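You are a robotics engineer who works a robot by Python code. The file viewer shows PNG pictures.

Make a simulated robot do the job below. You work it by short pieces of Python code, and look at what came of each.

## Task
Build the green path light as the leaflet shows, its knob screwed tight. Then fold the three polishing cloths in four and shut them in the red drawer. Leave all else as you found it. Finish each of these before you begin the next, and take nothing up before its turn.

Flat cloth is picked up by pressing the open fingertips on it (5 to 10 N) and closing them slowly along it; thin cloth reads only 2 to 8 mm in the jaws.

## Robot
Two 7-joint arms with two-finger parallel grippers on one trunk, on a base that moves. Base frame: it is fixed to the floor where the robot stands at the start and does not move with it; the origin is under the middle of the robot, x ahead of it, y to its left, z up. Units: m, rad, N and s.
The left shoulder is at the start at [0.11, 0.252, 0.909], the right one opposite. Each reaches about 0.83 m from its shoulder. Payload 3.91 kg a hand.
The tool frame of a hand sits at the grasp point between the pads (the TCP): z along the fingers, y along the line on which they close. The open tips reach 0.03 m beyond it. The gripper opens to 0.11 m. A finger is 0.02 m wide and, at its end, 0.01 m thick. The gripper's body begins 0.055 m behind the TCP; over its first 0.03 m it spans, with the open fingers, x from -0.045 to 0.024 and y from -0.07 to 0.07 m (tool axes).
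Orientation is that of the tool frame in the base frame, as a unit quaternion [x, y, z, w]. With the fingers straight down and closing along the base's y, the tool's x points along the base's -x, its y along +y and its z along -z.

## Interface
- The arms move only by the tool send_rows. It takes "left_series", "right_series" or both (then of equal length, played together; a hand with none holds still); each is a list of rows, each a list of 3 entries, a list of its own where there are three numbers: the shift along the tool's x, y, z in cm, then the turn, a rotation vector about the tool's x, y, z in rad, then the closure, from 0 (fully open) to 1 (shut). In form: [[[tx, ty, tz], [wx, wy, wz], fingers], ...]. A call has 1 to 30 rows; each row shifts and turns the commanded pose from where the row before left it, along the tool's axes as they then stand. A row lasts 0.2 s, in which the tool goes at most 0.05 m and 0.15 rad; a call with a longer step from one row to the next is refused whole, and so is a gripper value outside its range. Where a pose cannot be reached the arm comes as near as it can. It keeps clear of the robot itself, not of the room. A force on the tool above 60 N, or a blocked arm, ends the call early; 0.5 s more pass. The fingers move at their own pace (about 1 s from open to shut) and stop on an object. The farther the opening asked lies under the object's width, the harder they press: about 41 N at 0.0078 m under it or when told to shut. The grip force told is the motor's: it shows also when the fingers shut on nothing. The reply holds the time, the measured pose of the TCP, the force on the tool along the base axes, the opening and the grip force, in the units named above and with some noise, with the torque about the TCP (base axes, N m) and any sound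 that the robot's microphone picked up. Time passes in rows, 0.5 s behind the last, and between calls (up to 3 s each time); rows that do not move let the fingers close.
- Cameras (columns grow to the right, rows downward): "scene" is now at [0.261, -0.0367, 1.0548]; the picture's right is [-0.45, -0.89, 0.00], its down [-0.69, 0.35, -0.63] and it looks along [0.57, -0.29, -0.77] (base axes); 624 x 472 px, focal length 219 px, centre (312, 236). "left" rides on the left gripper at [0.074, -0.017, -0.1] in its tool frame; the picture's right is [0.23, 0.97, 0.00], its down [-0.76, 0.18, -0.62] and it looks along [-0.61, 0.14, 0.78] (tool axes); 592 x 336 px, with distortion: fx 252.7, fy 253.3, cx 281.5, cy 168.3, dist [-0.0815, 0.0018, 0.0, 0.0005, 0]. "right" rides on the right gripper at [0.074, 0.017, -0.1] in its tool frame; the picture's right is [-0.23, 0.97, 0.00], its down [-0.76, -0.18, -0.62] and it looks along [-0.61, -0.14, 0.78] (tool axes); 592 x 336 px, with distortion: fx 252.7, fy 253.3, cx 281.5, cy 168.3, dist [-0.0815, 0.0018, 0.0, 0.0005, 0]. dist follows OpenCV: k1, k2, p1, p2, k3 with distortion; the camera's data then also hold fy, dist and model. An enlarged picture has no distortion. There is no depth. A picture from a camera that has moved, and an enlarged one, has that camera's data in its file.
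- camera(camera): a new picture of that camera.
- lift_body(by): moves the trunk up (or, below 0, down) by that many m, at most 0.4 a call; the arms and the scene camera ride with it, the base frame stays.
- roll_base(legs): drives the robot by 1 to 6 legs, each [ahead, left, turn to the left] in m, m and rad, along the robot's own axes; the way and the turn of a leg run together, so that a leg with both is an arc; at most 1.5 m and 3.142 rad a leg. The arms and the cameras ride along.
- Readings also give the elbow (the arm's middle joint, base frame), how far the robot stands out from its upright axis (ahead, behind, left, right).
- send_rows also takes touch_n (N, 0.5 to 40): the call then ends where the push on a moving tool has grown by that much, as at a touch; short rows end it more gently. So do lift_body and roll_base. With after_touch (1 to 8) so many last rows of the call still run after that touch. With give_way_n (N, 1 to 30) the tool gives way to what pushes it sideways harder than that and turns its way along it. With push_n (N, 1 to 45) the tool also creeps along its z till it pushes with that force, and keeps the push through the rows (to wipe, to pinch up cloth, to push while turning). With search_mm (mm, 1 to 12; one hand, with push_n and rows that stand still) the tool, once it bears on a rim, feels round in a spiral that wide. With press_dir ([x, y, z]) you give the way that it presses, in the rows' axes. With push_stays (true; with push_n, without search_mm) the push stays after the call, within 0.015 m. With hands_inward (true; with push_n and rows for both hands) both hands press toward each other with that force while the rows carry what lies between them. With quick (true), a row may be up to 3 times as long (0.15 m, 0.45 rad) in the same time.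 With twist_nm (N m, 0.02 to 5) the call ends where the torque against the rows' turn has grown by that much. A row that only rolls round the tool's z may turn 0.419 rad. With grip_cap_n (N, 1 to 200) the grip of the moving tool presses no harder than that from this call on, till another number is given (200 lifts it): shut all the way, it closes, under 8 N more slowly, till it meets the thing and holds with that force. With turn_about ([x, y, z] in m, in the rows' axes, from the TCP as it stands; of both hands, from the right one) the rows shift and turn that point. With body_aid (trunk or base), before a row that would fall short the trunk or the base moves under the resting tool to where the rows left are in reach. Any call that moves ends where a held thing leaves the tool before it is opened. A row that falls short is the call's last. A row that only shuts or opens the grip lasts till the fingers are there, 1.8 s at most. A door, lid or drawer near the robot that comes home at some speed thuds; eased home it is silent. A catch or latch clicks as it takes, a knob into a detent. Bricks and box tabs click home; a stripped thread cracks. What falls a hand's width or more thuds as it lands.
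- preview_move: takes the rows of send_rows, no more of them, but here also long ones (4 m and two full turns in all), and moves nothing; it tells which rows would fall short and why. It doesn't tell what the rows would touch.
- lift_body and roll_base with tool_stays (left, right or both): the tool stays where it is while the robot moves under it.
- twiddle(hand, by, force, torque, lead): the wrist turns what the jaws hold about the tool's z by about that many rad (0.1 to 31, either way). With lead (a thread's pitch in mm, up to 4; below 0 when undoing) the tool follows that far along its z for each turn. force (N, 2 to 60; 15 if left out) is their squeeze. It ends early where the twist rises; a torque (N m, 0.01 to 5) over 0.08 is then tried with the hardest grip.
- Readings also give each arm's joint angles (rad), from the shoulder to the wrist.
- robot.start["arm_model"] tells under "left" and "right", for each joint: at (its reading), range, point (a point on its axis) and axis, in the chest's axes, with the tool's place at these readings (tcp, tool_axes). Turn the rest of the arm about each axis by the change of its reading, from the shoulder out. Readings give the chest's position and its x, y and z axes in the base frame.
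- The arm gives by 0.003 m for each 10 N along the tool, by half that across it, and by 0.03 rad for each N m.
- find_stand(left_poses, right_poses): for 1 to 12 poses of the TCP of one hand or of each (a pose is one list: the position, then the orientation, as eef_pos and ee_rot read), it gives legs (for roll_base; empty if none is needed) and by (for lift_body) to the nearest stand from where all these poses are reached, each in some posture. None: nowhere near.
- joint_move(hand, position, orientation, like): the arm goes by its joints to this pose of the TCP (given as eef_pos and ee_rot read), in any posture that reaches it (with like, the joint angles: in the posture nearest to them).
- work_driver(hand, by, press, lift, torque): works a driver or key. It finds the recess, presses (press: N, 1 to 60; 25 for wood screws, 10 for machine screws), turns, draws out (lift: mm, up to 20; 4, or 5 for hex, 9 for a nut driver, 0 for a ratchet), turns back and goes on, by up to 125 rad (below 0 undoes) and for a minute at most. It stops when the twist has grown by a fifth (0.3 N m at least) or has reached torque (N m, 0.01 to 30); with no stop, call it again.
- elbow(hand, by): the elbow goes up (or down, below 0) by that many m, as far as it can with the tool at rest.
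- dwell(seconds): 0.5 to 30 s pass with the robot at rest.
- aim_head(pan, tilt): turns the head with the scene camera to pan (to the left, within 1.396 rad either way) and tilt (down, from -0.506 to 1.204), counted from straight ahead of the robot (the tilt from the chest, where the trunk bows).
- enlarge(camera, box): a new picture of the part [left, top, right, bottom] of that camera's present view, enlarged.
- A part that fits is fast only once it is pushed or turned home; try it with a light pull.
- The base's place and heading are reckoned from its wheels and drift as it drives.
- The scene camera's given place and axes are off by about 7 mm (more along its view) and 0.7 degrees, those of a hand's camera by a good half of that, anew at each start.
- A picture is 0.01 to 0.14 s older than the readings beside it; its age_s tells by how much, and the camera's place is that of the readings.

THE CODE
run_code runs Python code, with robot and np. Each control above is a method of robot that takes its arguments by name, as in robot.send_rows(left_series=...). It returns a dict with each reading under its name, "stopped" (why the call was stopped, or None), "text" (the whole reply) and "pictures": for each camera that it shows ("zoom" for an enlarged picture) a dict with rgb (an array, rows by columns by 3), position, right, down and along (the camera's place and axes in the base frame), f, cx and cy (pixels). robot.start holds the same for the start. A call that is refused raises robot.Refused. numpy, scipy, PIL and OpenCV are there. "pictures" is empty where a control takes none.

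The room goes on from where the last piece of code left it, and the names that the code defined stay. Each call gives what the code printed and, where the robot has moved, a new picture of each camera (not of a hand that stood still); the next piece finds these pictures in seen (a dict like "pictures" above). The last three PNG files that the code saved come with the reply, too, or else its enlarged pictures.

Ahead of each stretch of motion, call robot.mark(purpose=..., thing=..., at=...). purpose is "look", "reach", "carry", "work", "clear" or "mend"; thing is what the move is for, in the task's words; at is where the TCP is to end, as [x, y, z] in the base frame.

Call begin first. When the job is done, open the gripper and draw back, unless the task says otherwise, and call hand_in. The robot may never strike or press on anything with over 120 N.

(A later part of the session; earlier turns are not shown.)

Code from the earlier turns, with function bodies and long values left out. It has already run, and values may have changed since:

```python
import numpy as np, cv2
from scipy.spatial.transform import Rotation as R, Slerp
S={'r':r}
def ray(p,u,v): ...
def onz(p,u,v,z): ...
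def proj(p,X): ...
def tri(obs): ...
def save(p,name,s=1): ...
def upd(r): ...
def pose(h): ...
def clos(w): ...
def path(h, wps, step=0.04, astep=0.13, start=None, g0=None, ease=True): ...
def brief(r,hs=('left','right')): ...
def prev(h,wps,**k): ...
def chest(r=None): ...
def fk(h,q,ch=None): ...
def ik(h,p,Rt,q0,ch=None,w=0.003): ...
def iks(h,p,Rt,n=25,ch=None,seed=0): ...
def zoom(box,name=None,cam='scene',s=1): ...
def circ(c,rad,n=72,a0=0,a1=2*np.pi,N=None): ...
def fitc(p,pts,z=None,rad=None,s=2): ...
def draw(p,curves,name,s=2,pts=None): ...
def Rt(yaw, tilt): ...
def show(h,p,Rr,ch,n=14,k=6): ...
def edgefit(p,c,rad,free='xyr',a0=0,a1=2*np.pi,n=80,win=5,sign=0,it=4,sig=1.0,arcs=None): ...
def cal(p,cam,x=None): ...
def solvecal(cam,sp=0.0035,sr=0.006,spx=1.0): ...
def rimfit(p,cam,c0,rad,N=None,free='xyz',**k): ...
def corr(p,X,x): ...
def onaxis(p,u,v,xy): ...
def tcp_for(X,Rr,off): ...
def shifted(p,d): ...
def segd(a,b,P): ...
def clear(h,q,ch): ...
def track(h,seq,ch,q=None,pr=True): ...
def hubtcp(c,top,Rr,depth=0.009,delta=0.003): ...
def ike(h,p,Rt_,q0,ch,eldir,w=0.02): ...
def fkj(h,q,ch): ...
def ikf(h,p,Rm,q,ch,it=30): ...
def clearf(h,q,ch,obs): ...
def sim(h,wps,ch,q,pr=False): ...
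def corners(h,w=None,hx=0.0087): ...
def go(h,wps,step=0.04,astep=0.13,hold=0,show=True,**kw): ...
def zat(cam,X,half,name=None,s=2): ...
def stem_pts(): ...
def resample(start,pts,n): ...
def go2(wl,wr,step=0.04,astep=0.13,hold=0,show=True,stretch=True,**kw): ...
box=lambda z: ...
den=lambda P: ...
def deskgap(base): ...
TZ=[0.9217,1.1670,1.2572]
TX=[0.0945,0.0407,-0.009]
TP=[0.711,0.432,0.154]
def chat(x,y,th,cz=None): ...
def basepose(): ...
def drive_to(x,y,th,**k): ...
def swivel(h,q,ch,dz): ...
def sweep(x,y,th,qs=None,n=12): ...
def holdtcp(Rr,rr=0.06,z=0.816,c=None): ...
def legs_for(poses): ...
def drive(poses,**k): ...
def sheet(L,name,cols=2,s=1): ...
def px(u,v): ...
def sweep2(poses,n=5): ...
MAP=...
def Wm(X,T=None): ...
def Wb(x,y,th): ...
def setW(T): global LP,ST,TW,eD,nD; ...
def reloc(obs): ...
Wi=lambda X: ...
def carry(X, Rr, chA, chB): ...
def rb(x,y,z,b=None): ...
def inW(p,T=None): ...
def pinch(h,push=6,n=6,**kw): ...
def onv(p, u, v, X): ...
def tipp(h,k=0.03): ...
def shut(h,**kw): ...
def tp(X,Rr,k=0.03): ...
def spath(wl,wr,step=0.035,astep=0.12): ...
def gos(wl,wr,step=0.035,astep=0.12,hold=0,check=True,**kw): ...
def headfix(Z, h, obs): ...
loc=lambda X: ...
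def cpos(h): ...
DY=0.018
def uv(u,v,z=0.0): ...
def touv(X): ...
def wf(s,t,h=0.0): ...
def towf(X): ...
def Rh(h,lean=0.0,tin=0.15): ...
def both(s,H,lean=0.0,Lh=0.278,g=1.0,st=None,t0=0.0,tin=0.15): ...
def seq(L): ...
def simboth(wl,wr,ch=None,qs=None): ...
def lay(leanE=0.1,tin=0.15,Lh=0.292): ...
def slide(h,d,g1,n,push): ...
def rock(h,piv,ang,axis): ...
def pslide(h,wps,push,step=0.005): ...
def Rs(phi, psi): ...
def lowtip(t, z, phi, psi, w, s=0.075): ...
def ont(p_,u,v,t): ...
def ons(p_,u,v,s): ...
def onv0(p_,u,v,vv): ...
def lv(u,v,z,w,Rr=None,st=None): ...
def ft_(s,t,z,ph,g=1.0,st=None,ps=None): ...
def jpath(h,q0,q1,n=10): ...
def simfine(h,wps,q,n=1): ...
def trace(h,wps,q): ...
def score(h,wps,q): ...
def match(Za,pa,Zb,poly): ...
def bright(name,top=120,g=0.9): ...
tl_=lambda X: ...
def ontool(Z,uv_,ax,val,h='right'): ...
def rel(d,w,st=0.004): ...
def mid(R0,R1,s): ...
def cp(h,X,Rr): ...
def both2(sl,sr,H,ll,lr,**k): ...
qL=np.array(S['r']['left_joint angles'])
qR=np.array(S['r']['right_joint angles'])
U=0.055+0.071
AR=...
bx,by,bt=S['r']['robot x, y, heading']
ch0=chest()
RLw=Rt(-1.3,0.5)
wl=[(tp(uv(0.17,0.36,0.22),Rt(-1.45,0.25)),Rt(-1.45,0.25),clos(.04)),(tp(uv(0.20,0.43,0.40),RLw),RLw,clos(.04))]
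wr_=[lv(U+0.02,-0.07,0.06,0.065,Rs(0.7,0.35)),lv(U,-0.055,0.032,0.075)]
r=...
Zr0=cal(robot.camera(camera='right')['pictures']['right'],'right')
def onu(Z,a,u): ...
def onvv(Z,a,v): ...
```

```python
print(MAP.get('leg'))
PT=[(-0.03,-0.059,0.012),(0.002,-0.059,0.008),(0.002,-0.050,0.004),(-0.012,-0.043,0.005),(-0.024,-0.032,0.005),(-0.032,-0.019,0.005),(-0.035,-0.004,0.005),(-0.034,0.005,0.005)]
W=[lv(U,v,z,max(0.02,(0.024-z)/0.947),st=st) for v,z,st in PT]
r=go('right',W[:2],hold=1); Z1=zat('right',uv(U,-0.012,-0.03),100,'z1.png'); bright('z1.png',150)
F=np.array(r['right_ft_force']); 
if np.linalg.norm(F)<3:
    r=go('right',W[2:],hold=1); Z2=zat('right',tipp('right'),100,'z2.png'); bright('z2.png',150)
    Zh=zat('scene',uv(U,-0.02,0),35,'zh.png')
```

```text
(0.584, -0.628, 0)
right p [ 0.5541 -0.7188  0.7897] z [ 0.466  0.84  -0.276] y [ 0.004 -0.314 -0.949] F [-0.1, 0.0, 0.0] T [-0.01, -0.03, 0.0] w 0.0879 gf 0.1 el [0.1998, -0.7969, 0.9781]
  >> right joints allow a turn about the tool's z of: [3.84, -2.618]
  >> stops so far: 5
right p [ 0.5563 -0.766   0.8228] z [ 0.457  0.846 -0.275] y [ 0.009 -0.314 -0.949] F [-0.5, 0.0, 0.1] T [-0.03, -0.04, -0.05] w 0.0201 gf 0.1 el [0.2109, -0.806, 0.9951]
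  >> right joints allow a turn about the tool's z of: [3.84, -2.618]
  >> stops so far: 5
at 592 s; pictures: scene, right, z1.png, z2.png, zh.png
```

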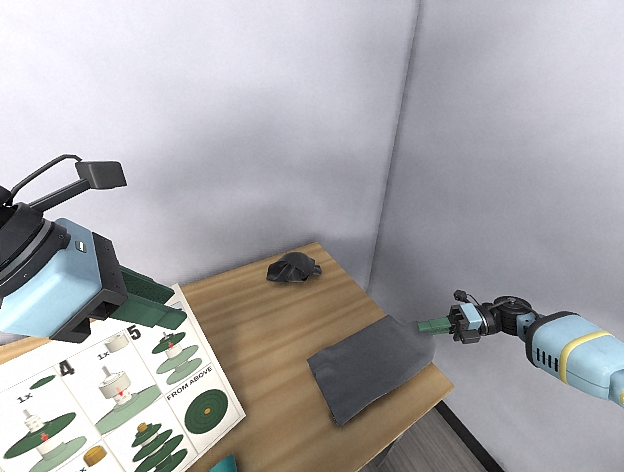

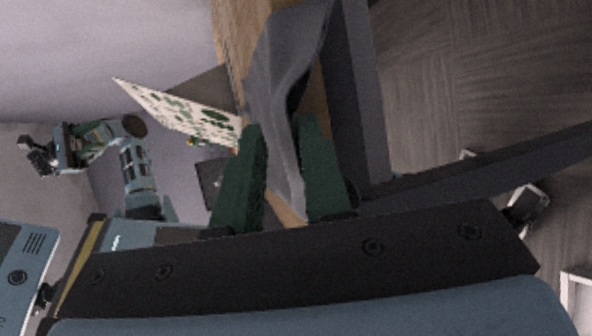

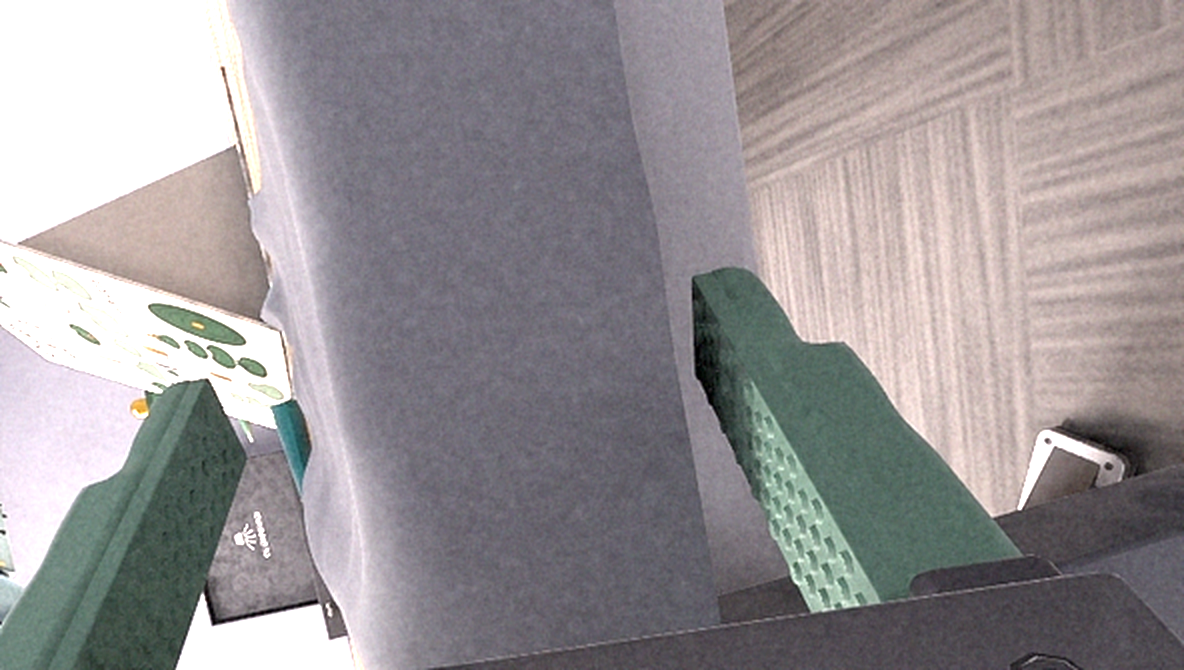

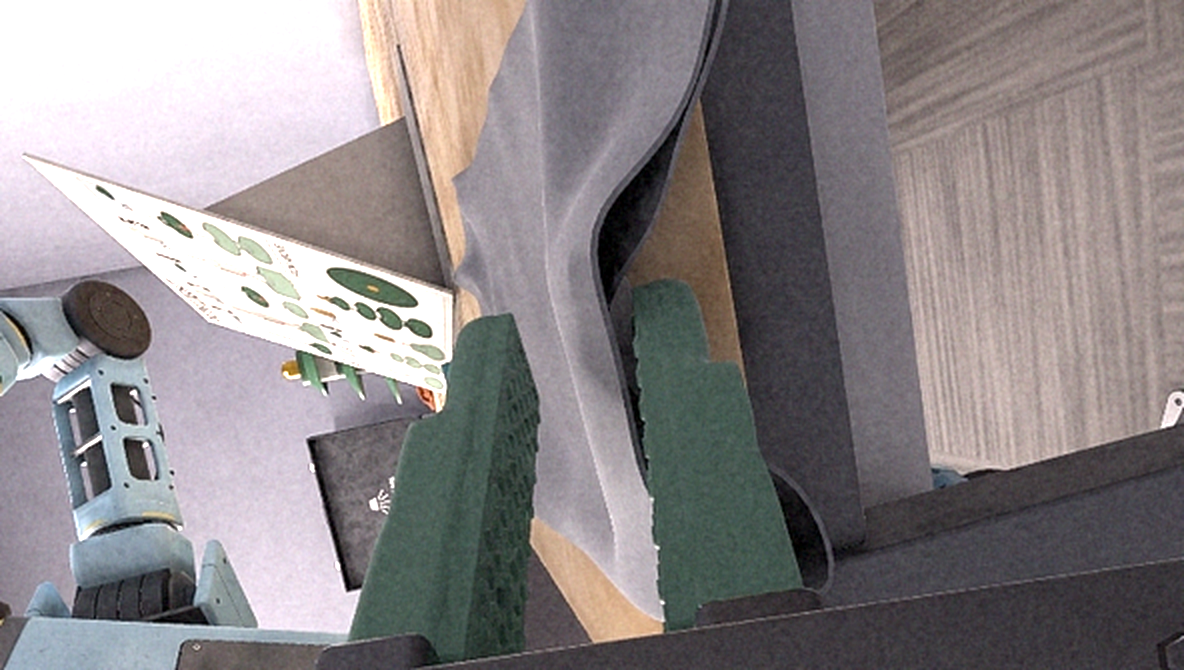

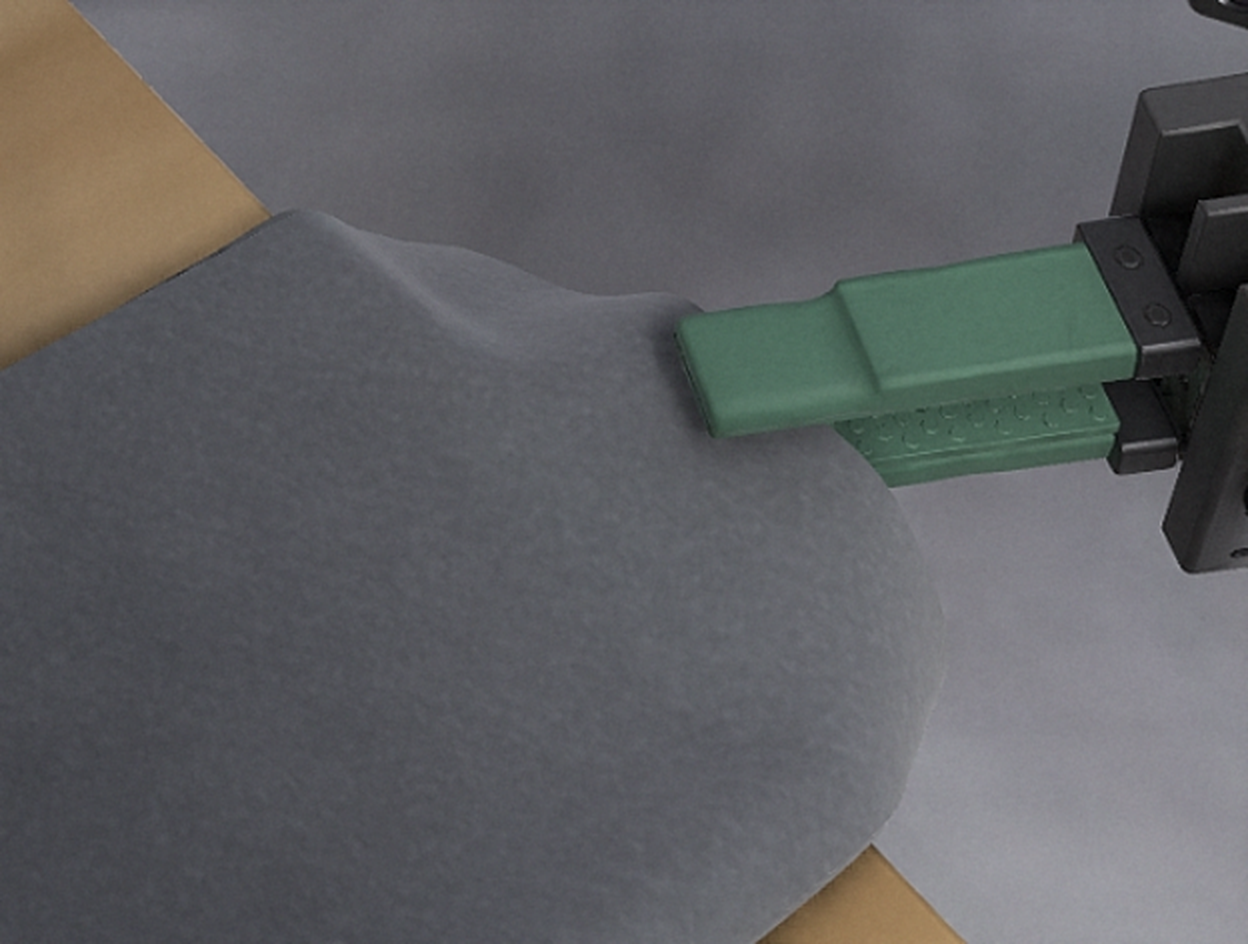

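```python
r=go('right',[lv(U,-0.025,0.004,0.014,st=0.005)],hold=1,show=False); r=shut('right')
Z2=zat('right',tipp('right'),100,'z2.png'); bright('z2.png',150)
Zh=zat('scene',uv(U,0.09,0),80,'zh.png'); print(np.round(towf(tipp('right')),4))
```

```text
right p [ 0.5553 -0.7573  0.8185] z [ 0.465  0.841 -0.276] y [ 0.006 -0.315 -0.949] F [0.1, -0.1, 0.0] T [0.01, -0.04, 0.03] w 0.0024 gf 41.3 el [0.2061, -0.806, 0.993]
  >> right joints allow a turn about the tool's z of: [3.84, -2.618]
  >> stops so far: 5
[ 0.0709 -0.1433  0.0102]
at 594 s; pictures: scene, right, z2.png, zh.png
```

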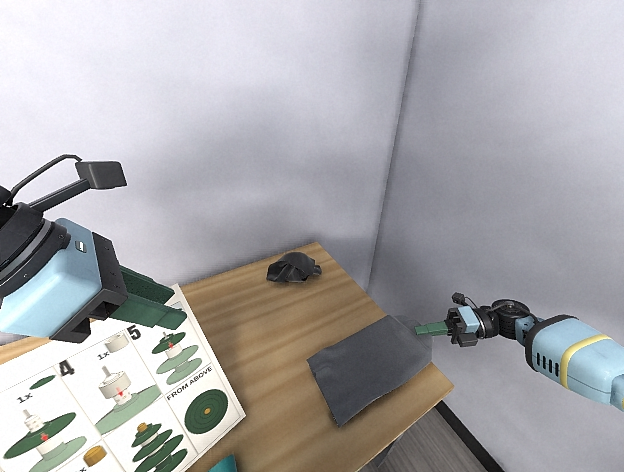

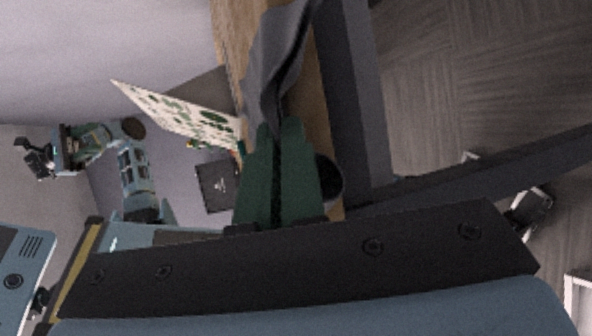

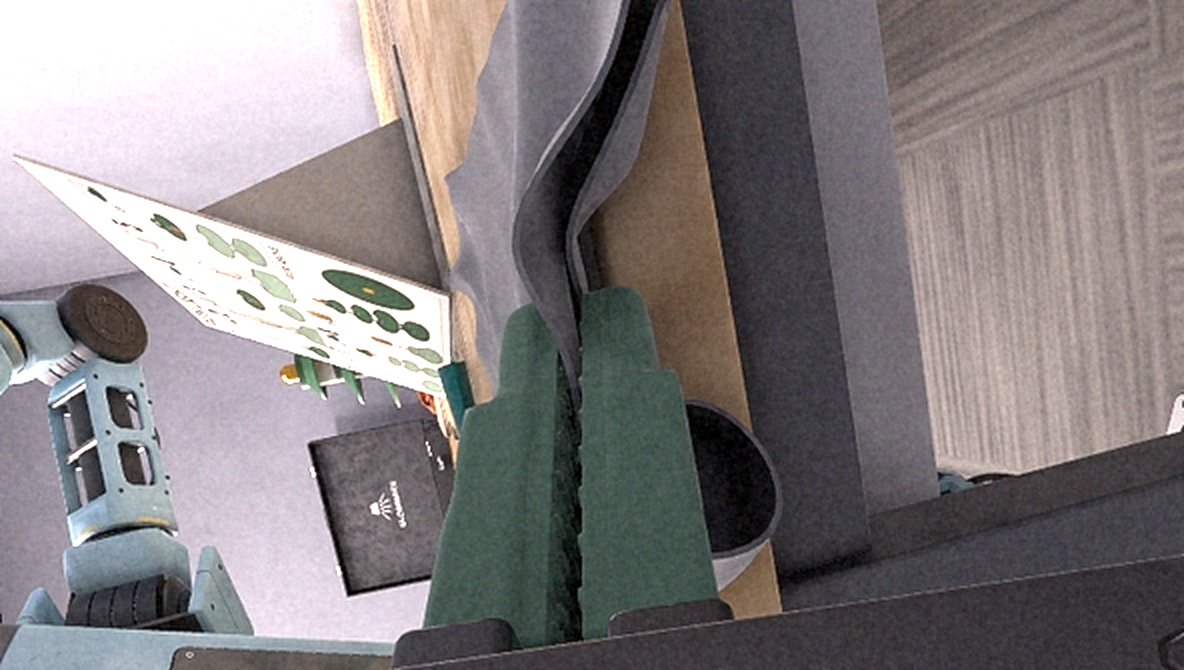

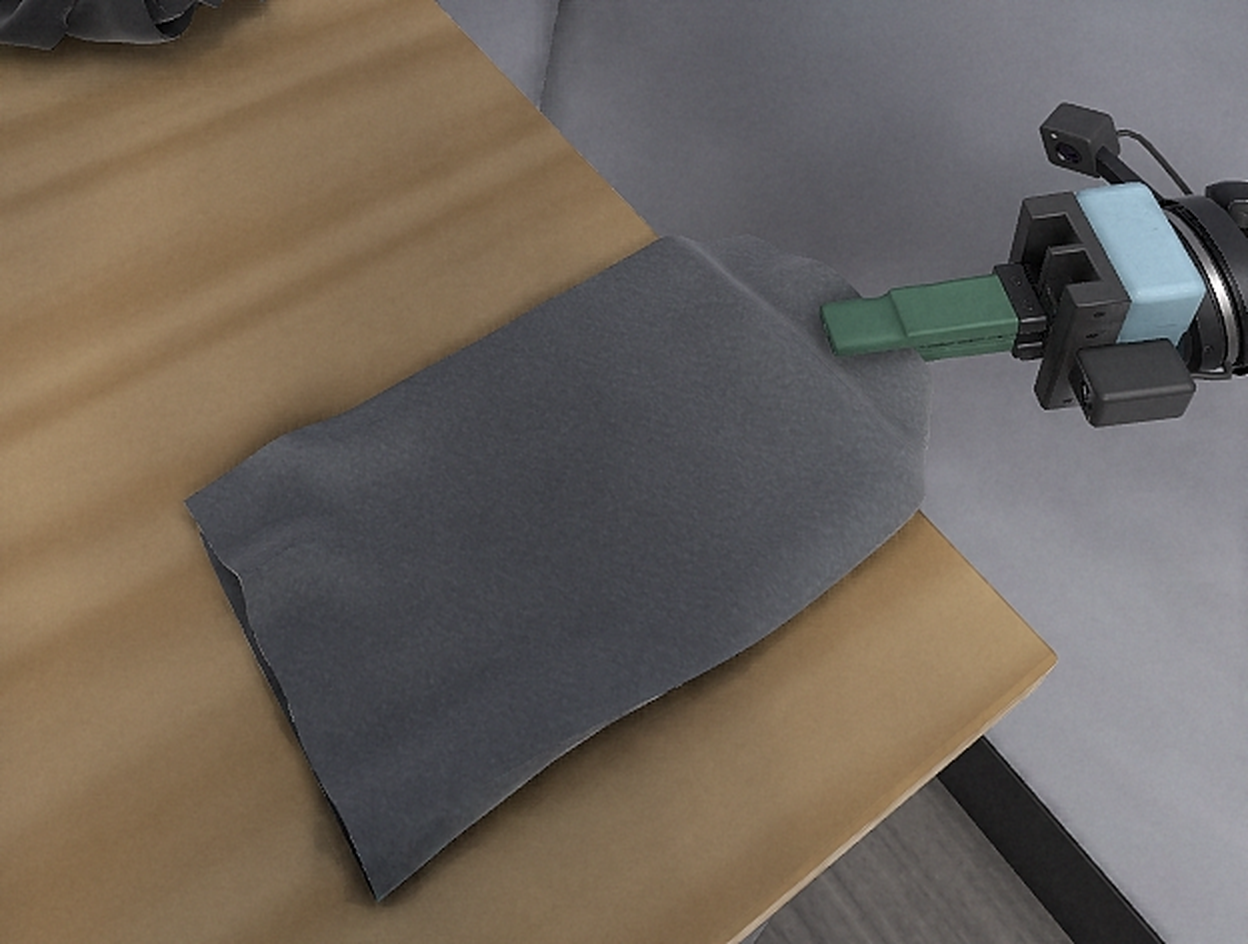

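```python
ch=chest(); qR=np.array(S['r']['right_joint angles'])
AR=[(-0.134,0.035,1.05),(-0.105,0.077,0.8),(-0.06,0.108,0.5),(-0.01,0.119,0.2),(0.04,0.106,-0.1),(0.08,0.076,-0.35),(0.102,0.045,-0.5)]
W=[ft_(0.073,*a) for a in AR]; trace('right',W+[ft_(0.075,0.113,0.021,-0.55)],qR); prev('right',W,step=0.03)
robot.mark(purpose='work',thing='grey polishing cloth (second fold)',at=ft_(0.075,0.113,0.021,-0.55)[0].tolist())
r=go('right',W,step=0.02,astep=0.1,hold=2)
Zh=zat('scene',wf(0.07,0.06,0.01),65,'zh.png'); Zl=zat('left',wf(0.07,0.08,0.01),60,'zl.png')
```

```text
[ 0.557 -0.746  0.848] e 0.000 mg 0.77 leaf 0.470 [ 1.09  1.04 -0.95  1.38 -0.75  1.09 -0.35] el [ 0.18 -0.82  1.02]
   [ 0.557 -0.713  0.895] e 0.000 mg 0.78 leaf 0.434 [ 1.22  1.17 -1.03  1.73 -1.04  0.9  -0.05] el [ 0.16 -0.84  1.07]
   [ 0.556 -0.662  0.931] e 0.000 mg 0.46 leaf 0.375 [ 1.4   1.18 -1.13  2.05 -1.57  0.91  0.46] el [ 0.18 -0.85  1.09]
   [ 0.555 -0.604  0.945] e 0.000 mg 0.25 leaf 0.305 [ 1.52  1.03 -1.21  2.27 -2.02  1.2   0.86] el [ 0.23 -0.84  1.08]
   [ 0.554 -0.546  0.932] e 0.000 mg 0.17 leaf 0.232 [ 1.58  0.74 -1.37  2.35 -2.34  1.59  1.08] el [ 0.32 -0.8   1.06]
   [ 0.553 -0.5    0.901] e 0.000 mg 0.14 leaf 0.170 [ 1.58  0.47 -1.56  2.28 -2.55  1.87  1.17] el [ 0.38 -0.74  1.04]
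   [ 0.552 -0.474  0.868] e 0.000 mg 0.03 leaf 0.131 [ 1.56  0.32 -1.69  2.17 -2.66  1.97  1.21] el [ 0.41 -0.7   1.02]
   [ 0.554 -0.462  0.843] e 0.000 mg 0.03 leaf 0.110 [ 1.53  0.25 -1.76  2.09 -2.71  1.98  1.22] el [ 0.41 -0.68  1.01]
every row is in reach
right p [ 0.5533 -0.4747  0.8686] z [ 0.488 -0.412 -0.769] y [ 0.012 -0.878  0.478] F [-0.5, -0.1, 0.1] T [0.05, -0.06, 0.05] w 0.0024 gf 41.3 el [0.4389, -0.696, 1.0839]
  >> right joints allow a turn about the tool's z of: [1.745, -3.316]
  >> stops so far: 5
at 599 s; pictures: scene, right, zh.png, zl.png
```

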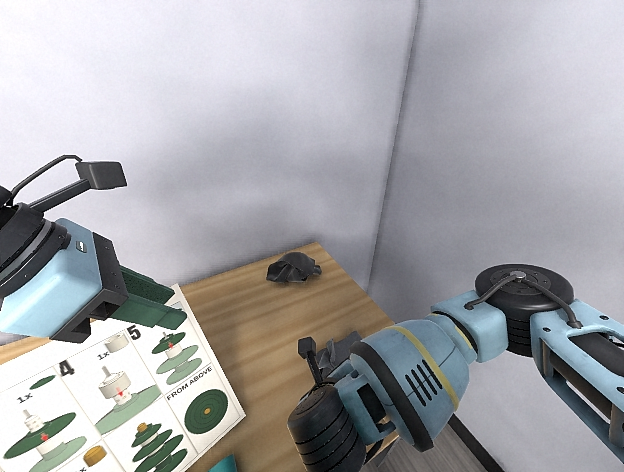

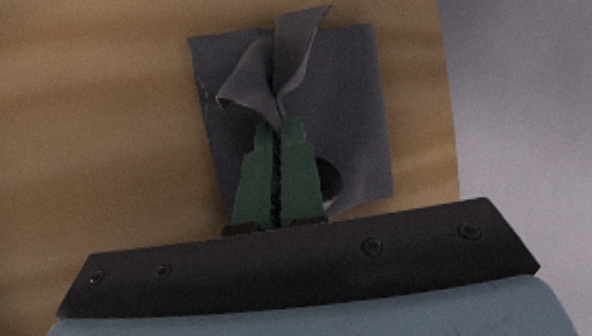

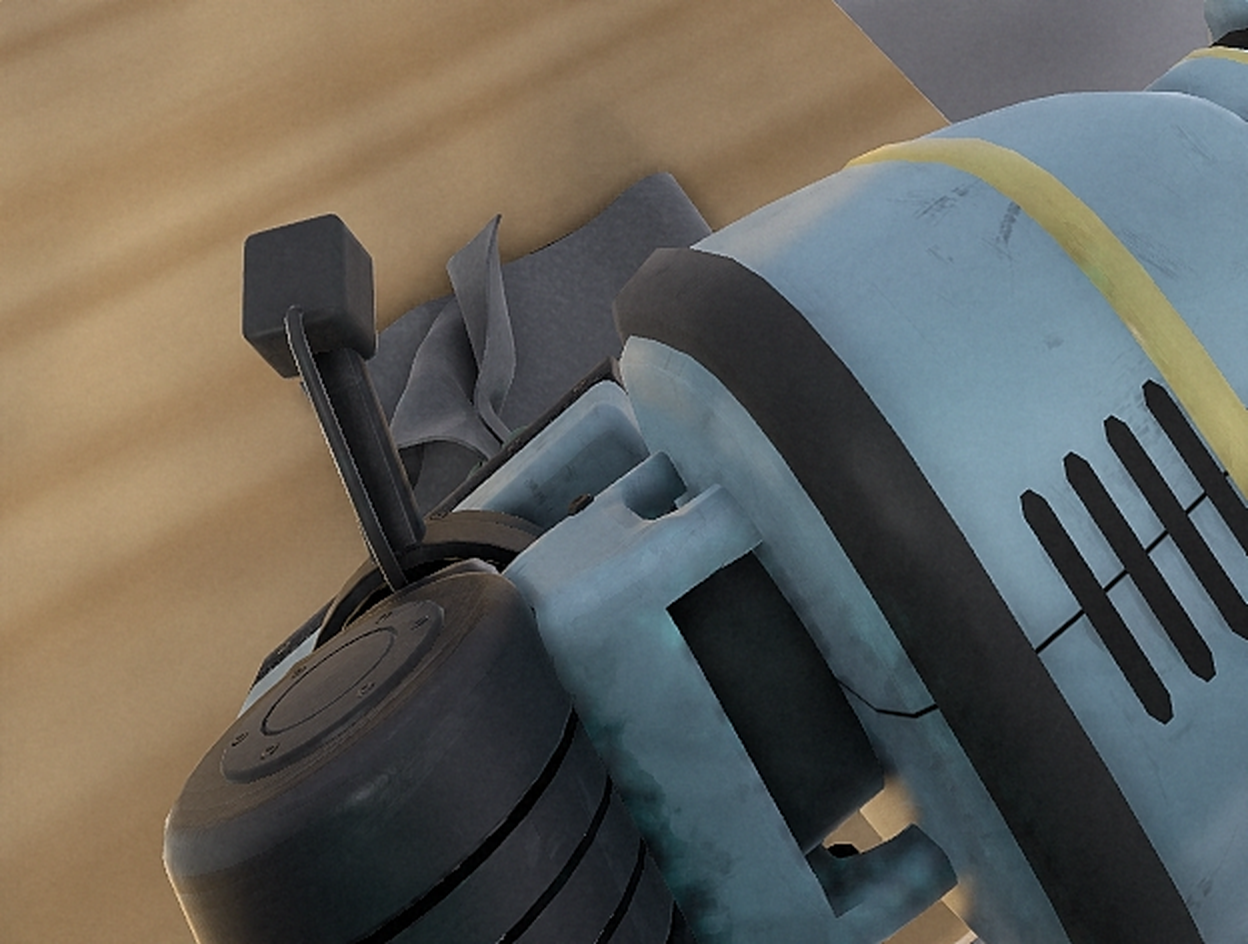

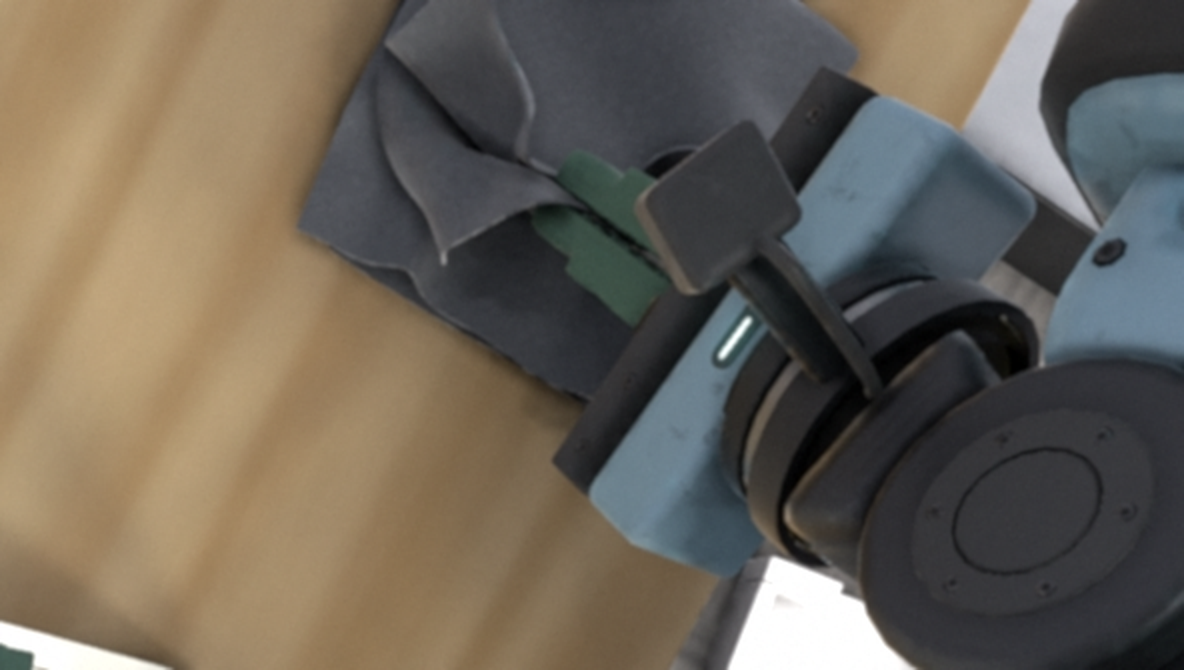

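```python
Zr=cal(robot.camera(camera='right')['pictures']['right'],'right'); Zr=zat('right',wf(0.1,0.08,0.04),125,'zr.png'); bright('zr.png',170)
Zl=zat('left',wf(0.09,0.08,0.03),70,'zl.png'); Zl0=Zl
print(S['r']['right_joint angles'])
```

```text
[1.785, 0.265, -1.899, 2.171, -2.48, 1.841, 1.424]
at 599 s; pictures: zr.png, zl.png
```

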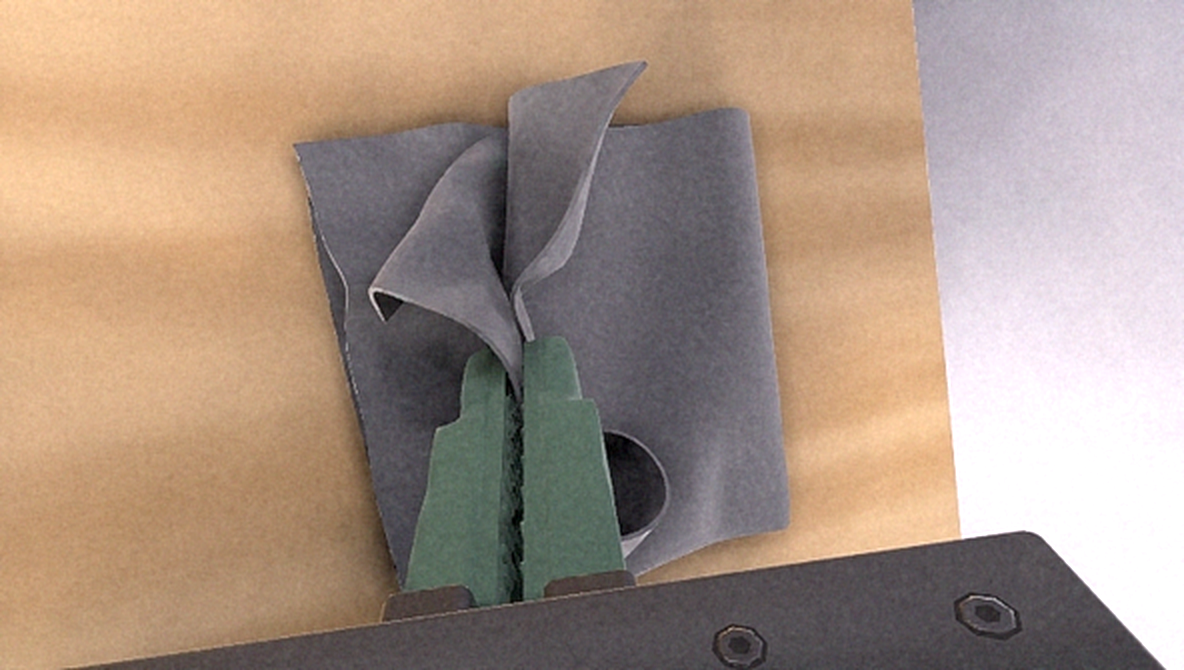

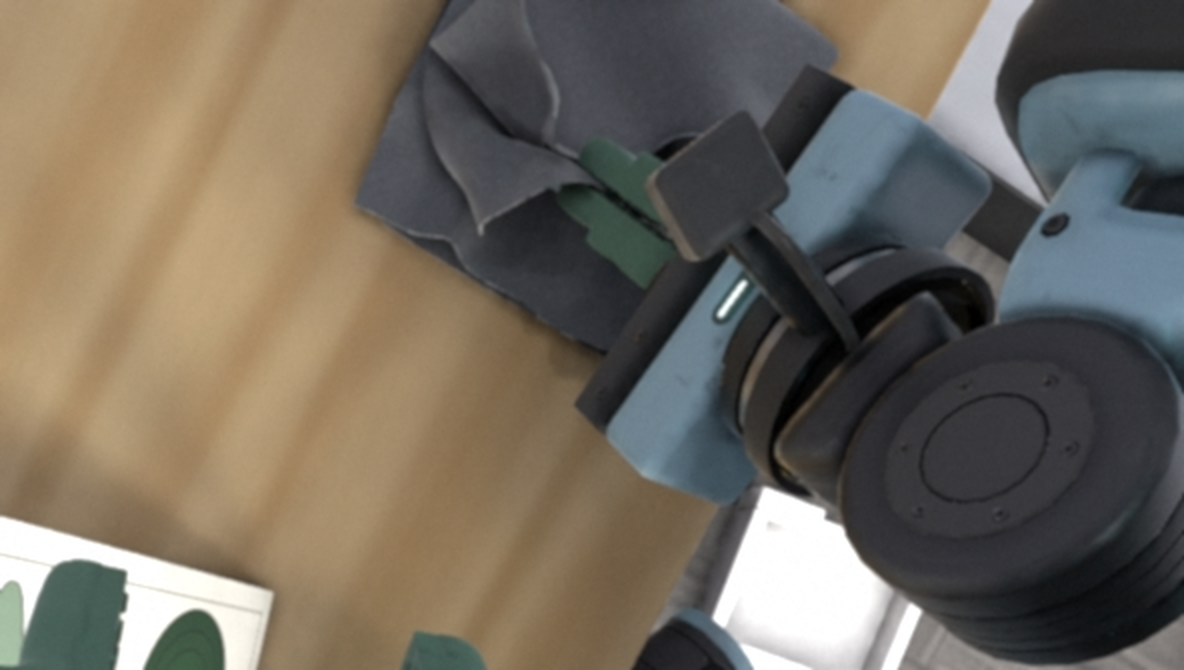

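```python
for nm,o in (('inner',[(Zr,*px(372,290)),(Zl,*px(481,232))]),('inner tip',[(Zr,*px(385,320)),(Zl,*px(481,232))]),('outer',[(Zr,*px(645,63)),(Zh,*px(498,215))]),('kink',[(Zr,*px(510,97)),(Zh,*px(447,263)),(Zl,*px(432,42))])):
    X,e=tri(o); print(nm,towf(X).round(3),e)
print([towf(onz(Zr,*px(*a),0.804))[:2].round(3).tolist() for a in ((296,143),(400,590),(748,110),(790,527))], towf(tipp('right')).round(3))
ch=chest(); qR=np.array(S['r']['right_joint angles'])
for ph in (-0.7,-0.85):
    W=[ft_(0.075,0.108,0.035,-0.65),ft_(0.075,0.113,0.021,ph)]; trace('right',W,qR); prev('right',W)
```

```text
inner [0.104 0.128 0.034] [0.0031, 0.0031]
inner tip [0.1   0.123 0.017] [0.0051, 0.0051]
outer [0.135 0.069 0.065] [0.0001, 0.0001]
kink [0.152 0.074 0.017] [0.004, 0.0017, 0.0057]
[[0.147, 0.136], [0.02, 0.138], [0.149, -0.019], [-0.006, -0.012]] [0.074 0.102 0.046]
   [ 0.554 -0.465  0.856] e 0.000 mg 0.06 leaf 0.111 [ 1.77  0.15 -1.97  2.08 -2.49  1.95  1.42] el [ 0.46 -0.66  1.08]
   [ 0.554 -0.459  0.841] e 0.000 mg 0.04 leaf 0.099 [ 1.74  0.1  -2.01  2.02 -2.51  1.97  1.42] el [ 0.46 -0.65  1.07]
every row is in reach
   [ 0.554 -0.465  0.856] e 0.000 mg 0.06 leaf 0.111 [ 1.77  0.15 -1.97  2.08 -2.49  1.95  1.42] el [ 0.46 -0.66  1.08]
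   [ 0.554 -0.456  0.838] e 0.000 mg 0.00 leaf 0.090 [ 1.81 -0.03 -2.13  1.95 -2.41  2.01  1.48] el [ 0.48 -0.61  1.08]
every row is in reach
at 599 s; pictures: scene
```

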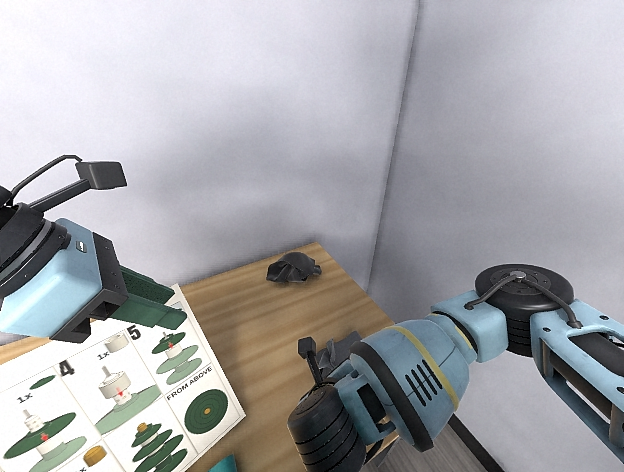

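```python
robot.mark(purpose='mend',thing='curled corner of the grey cloth',at=ft_(0.074,0.093,0.05,0.15)[0].tolist())
r=go('right',[ft_(0.074,0.093,0.05,0.15)],step=0.01,astep=0.1,hold=3)
Zr=zat('right',wf(0.1,0.08,0.04),125,'zr.png'); bright('zr.png',170)
Zl=zat('left',wf(0.09,0.08,0.03),70,'zl.png'); Zh=zat('scene',wf(0.07,0.06,0.02),50,'zh.png')
```

```text
right p [ 0.5538 -0.4995  0.8758] z [ 0.479  0.131 -0.868] y [ 0.012 -0.99  -0.143] F [-0.1, -0.1, 0.0] T [-0.05, -0.03, 0.01] w 0.0024 gf 41.0 el [0.3329, -0.7999, 1.0898]
  >> right joints allow a turn about the tool's z of: [2.618, -5.236]
  >> stops so far: 5
at 601 s; pictures: scene, right, zr.png, zl.png, zh.png
```

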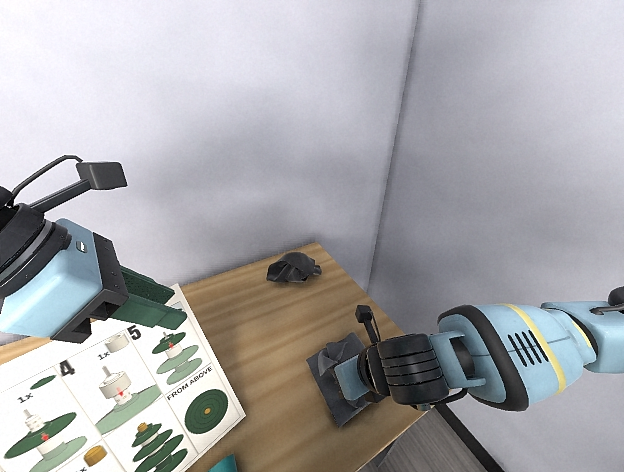

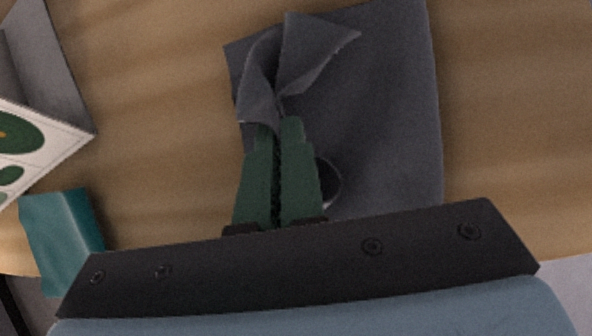

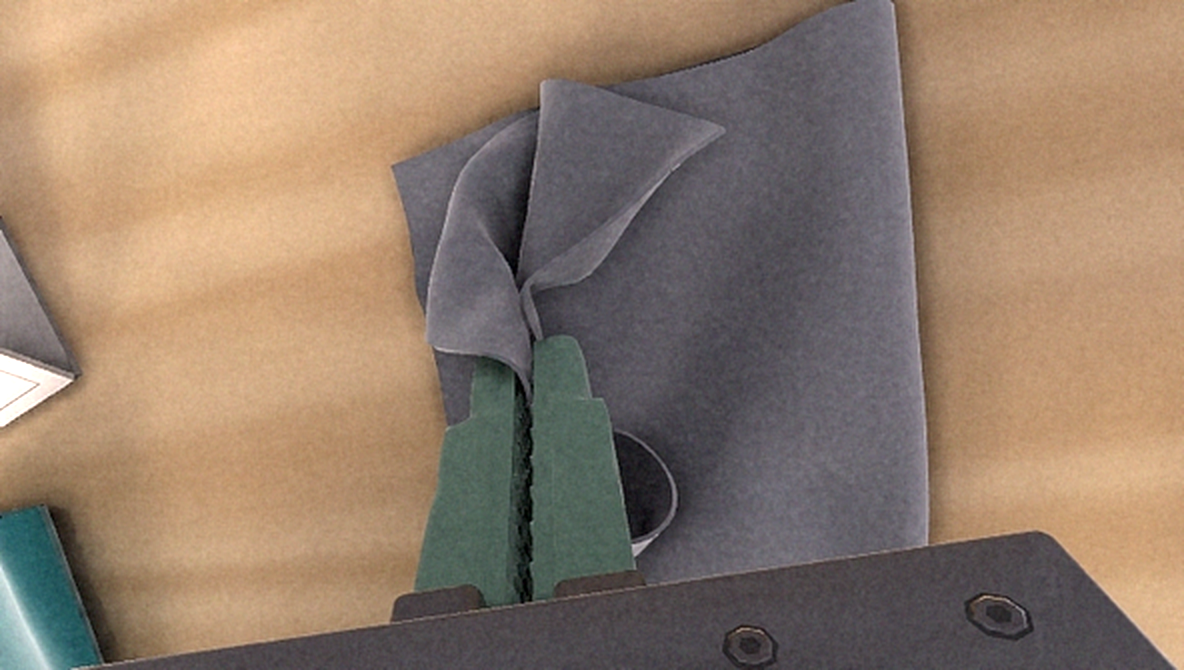

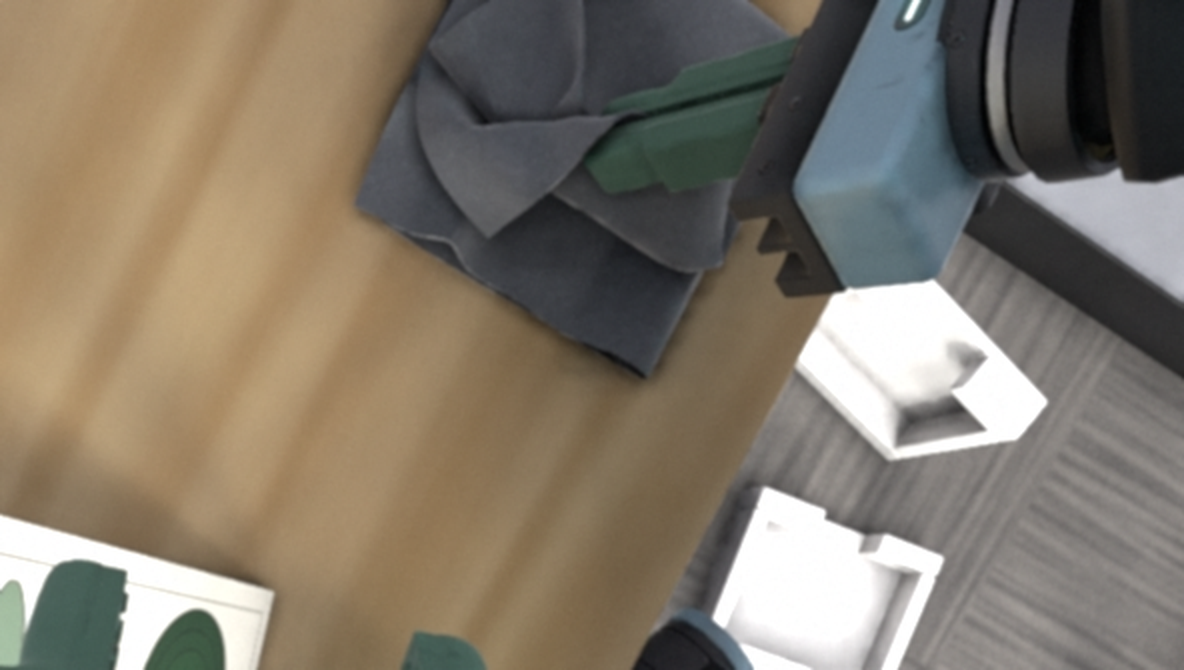

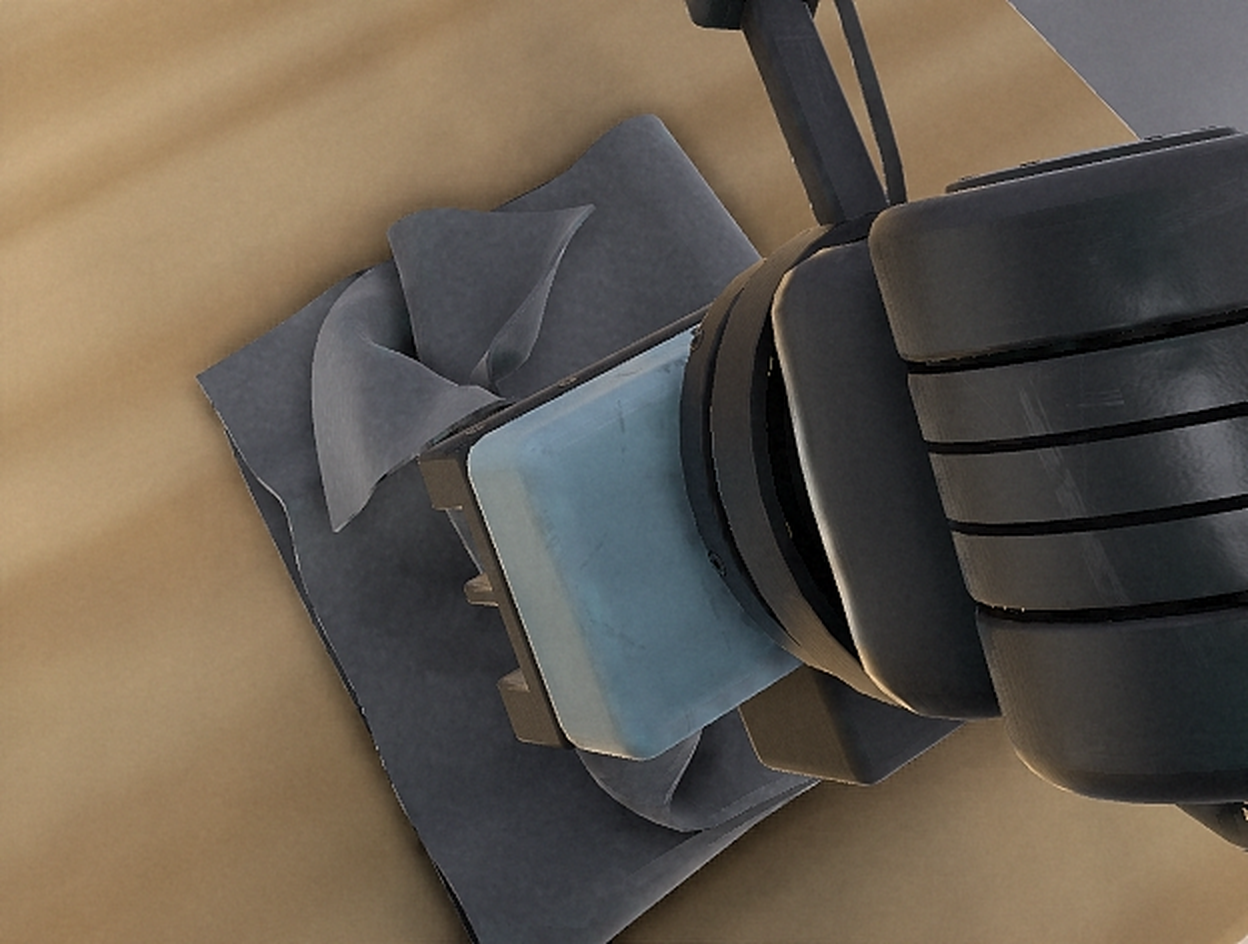

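```python
r=go('right',[ft_(0.073,0.055,0.072,0.45),ft_(0.073,0.0,0.085,0.85)],step=0.018,astep=0.12,hold=3)
Zr=zat('right',wf(0.1,0.02,0.06),125,'zr.png'); bright('zr.png',170)
Zh=zat('scene',wf(0.07,0.04,0.04),50,'zh.png')
```

```text
right p [ 0.5559 -0.609   0.9019] z [ 0.46   0.672 -0.581] y [ 0.009 -0.657 -0.753] F [-0.1, 0.0, 0.3] T [-0.1, -0.02, 0.0] w 0.0024 gf 40.9 el [0.1941, -0.847, 1.099]
  >> right joints allow a turn about the tool's z of: [3.84, -3.316]
  >> stops so far: 5
at 603 s; pictures: scene, right, zr.png, zh.png
```

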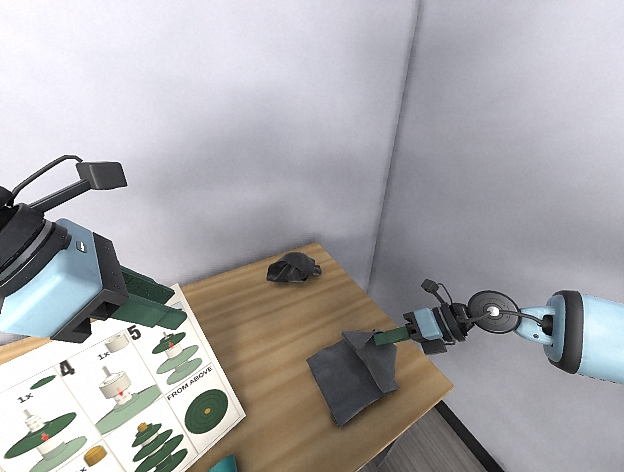

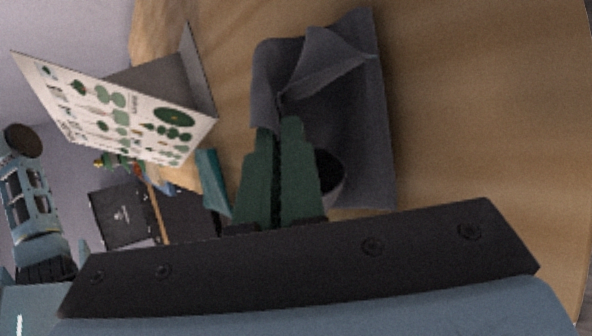

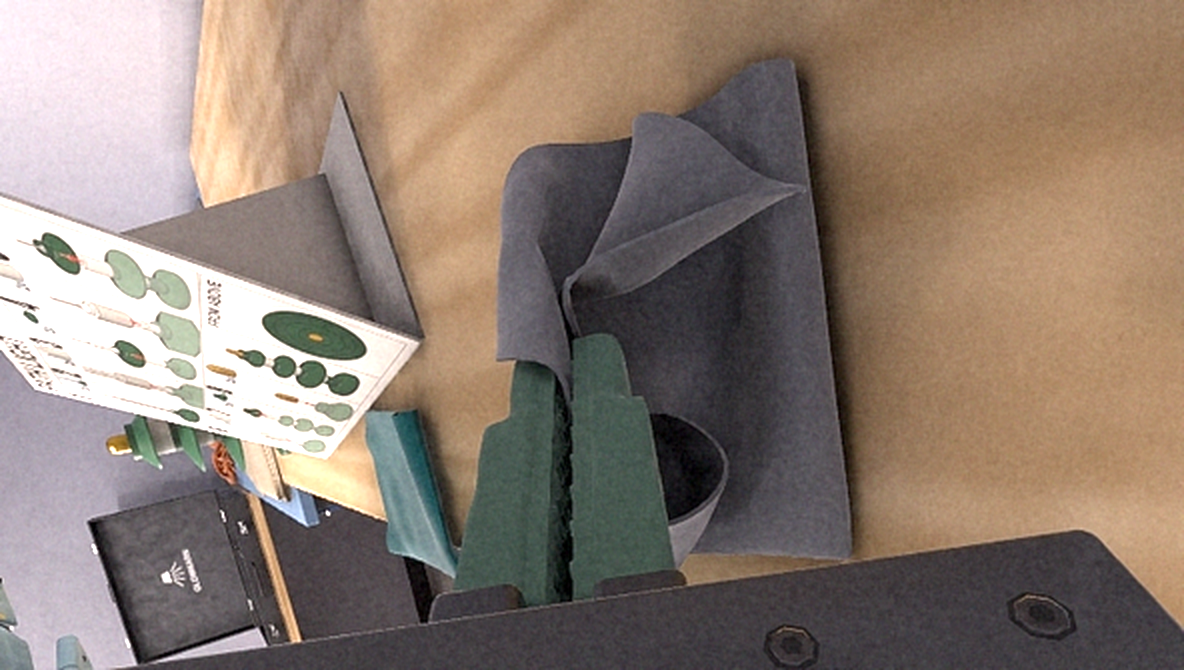

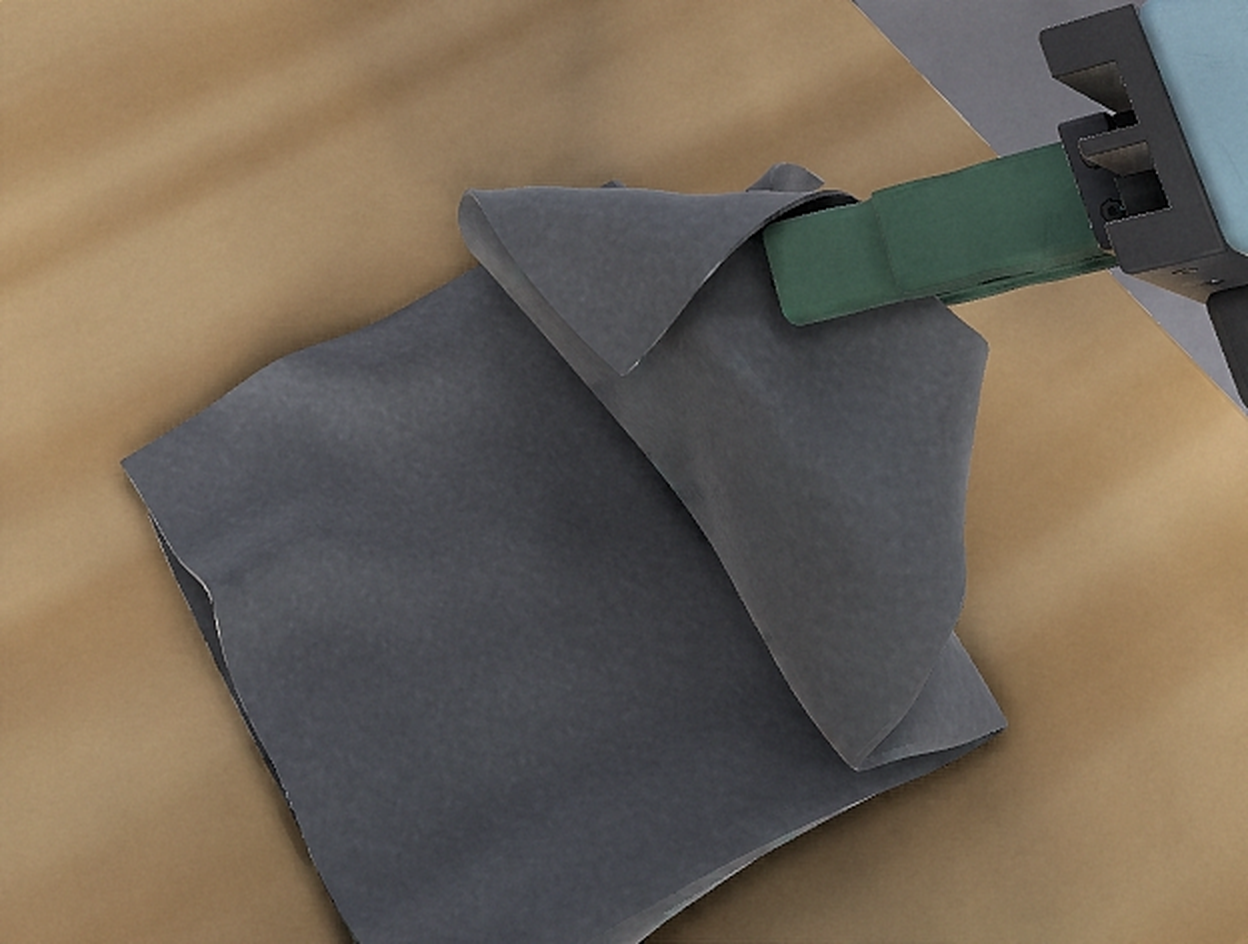

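```python
Zl=zat('left',wf(0.09,0.04,0.06),60,'zl.png'); Zr=zat('right',wf(0.11,0.02,0.07),70,'zr.png'); bright('zr.png',170)
print(proj(Zh,corners('right'))*2)
for z in (0.06,0.07,0.08,0.09):
    X=onz(Zh,*px(625,374),0.8+z); print(z,towf(X).round(3),(proj(Zl,X)*2).round(),(proj(Zr,X)*2).round())
```

```text
[[770.4232 236.4179]
 [791.7875 318.9702]
 [774.5892 237.8152]
 [795.9735 320.1128]]
0.06 [0.083 0.035 0.06 ] [[596.  -1.]] [[635. 550.]]
0.07 [0.079 0.039 0.07 ] [[615.   2.]] [[575. 586.]]
0.08 [0.075 0.043 0.08 ] [[635.   5.]] [[515. 623.]]
0.09 [0.072 0.047 0.09 ] [[656.   8.]] [[453. 660.]]
at 603 s; pictures: zl.png, zr.png
```

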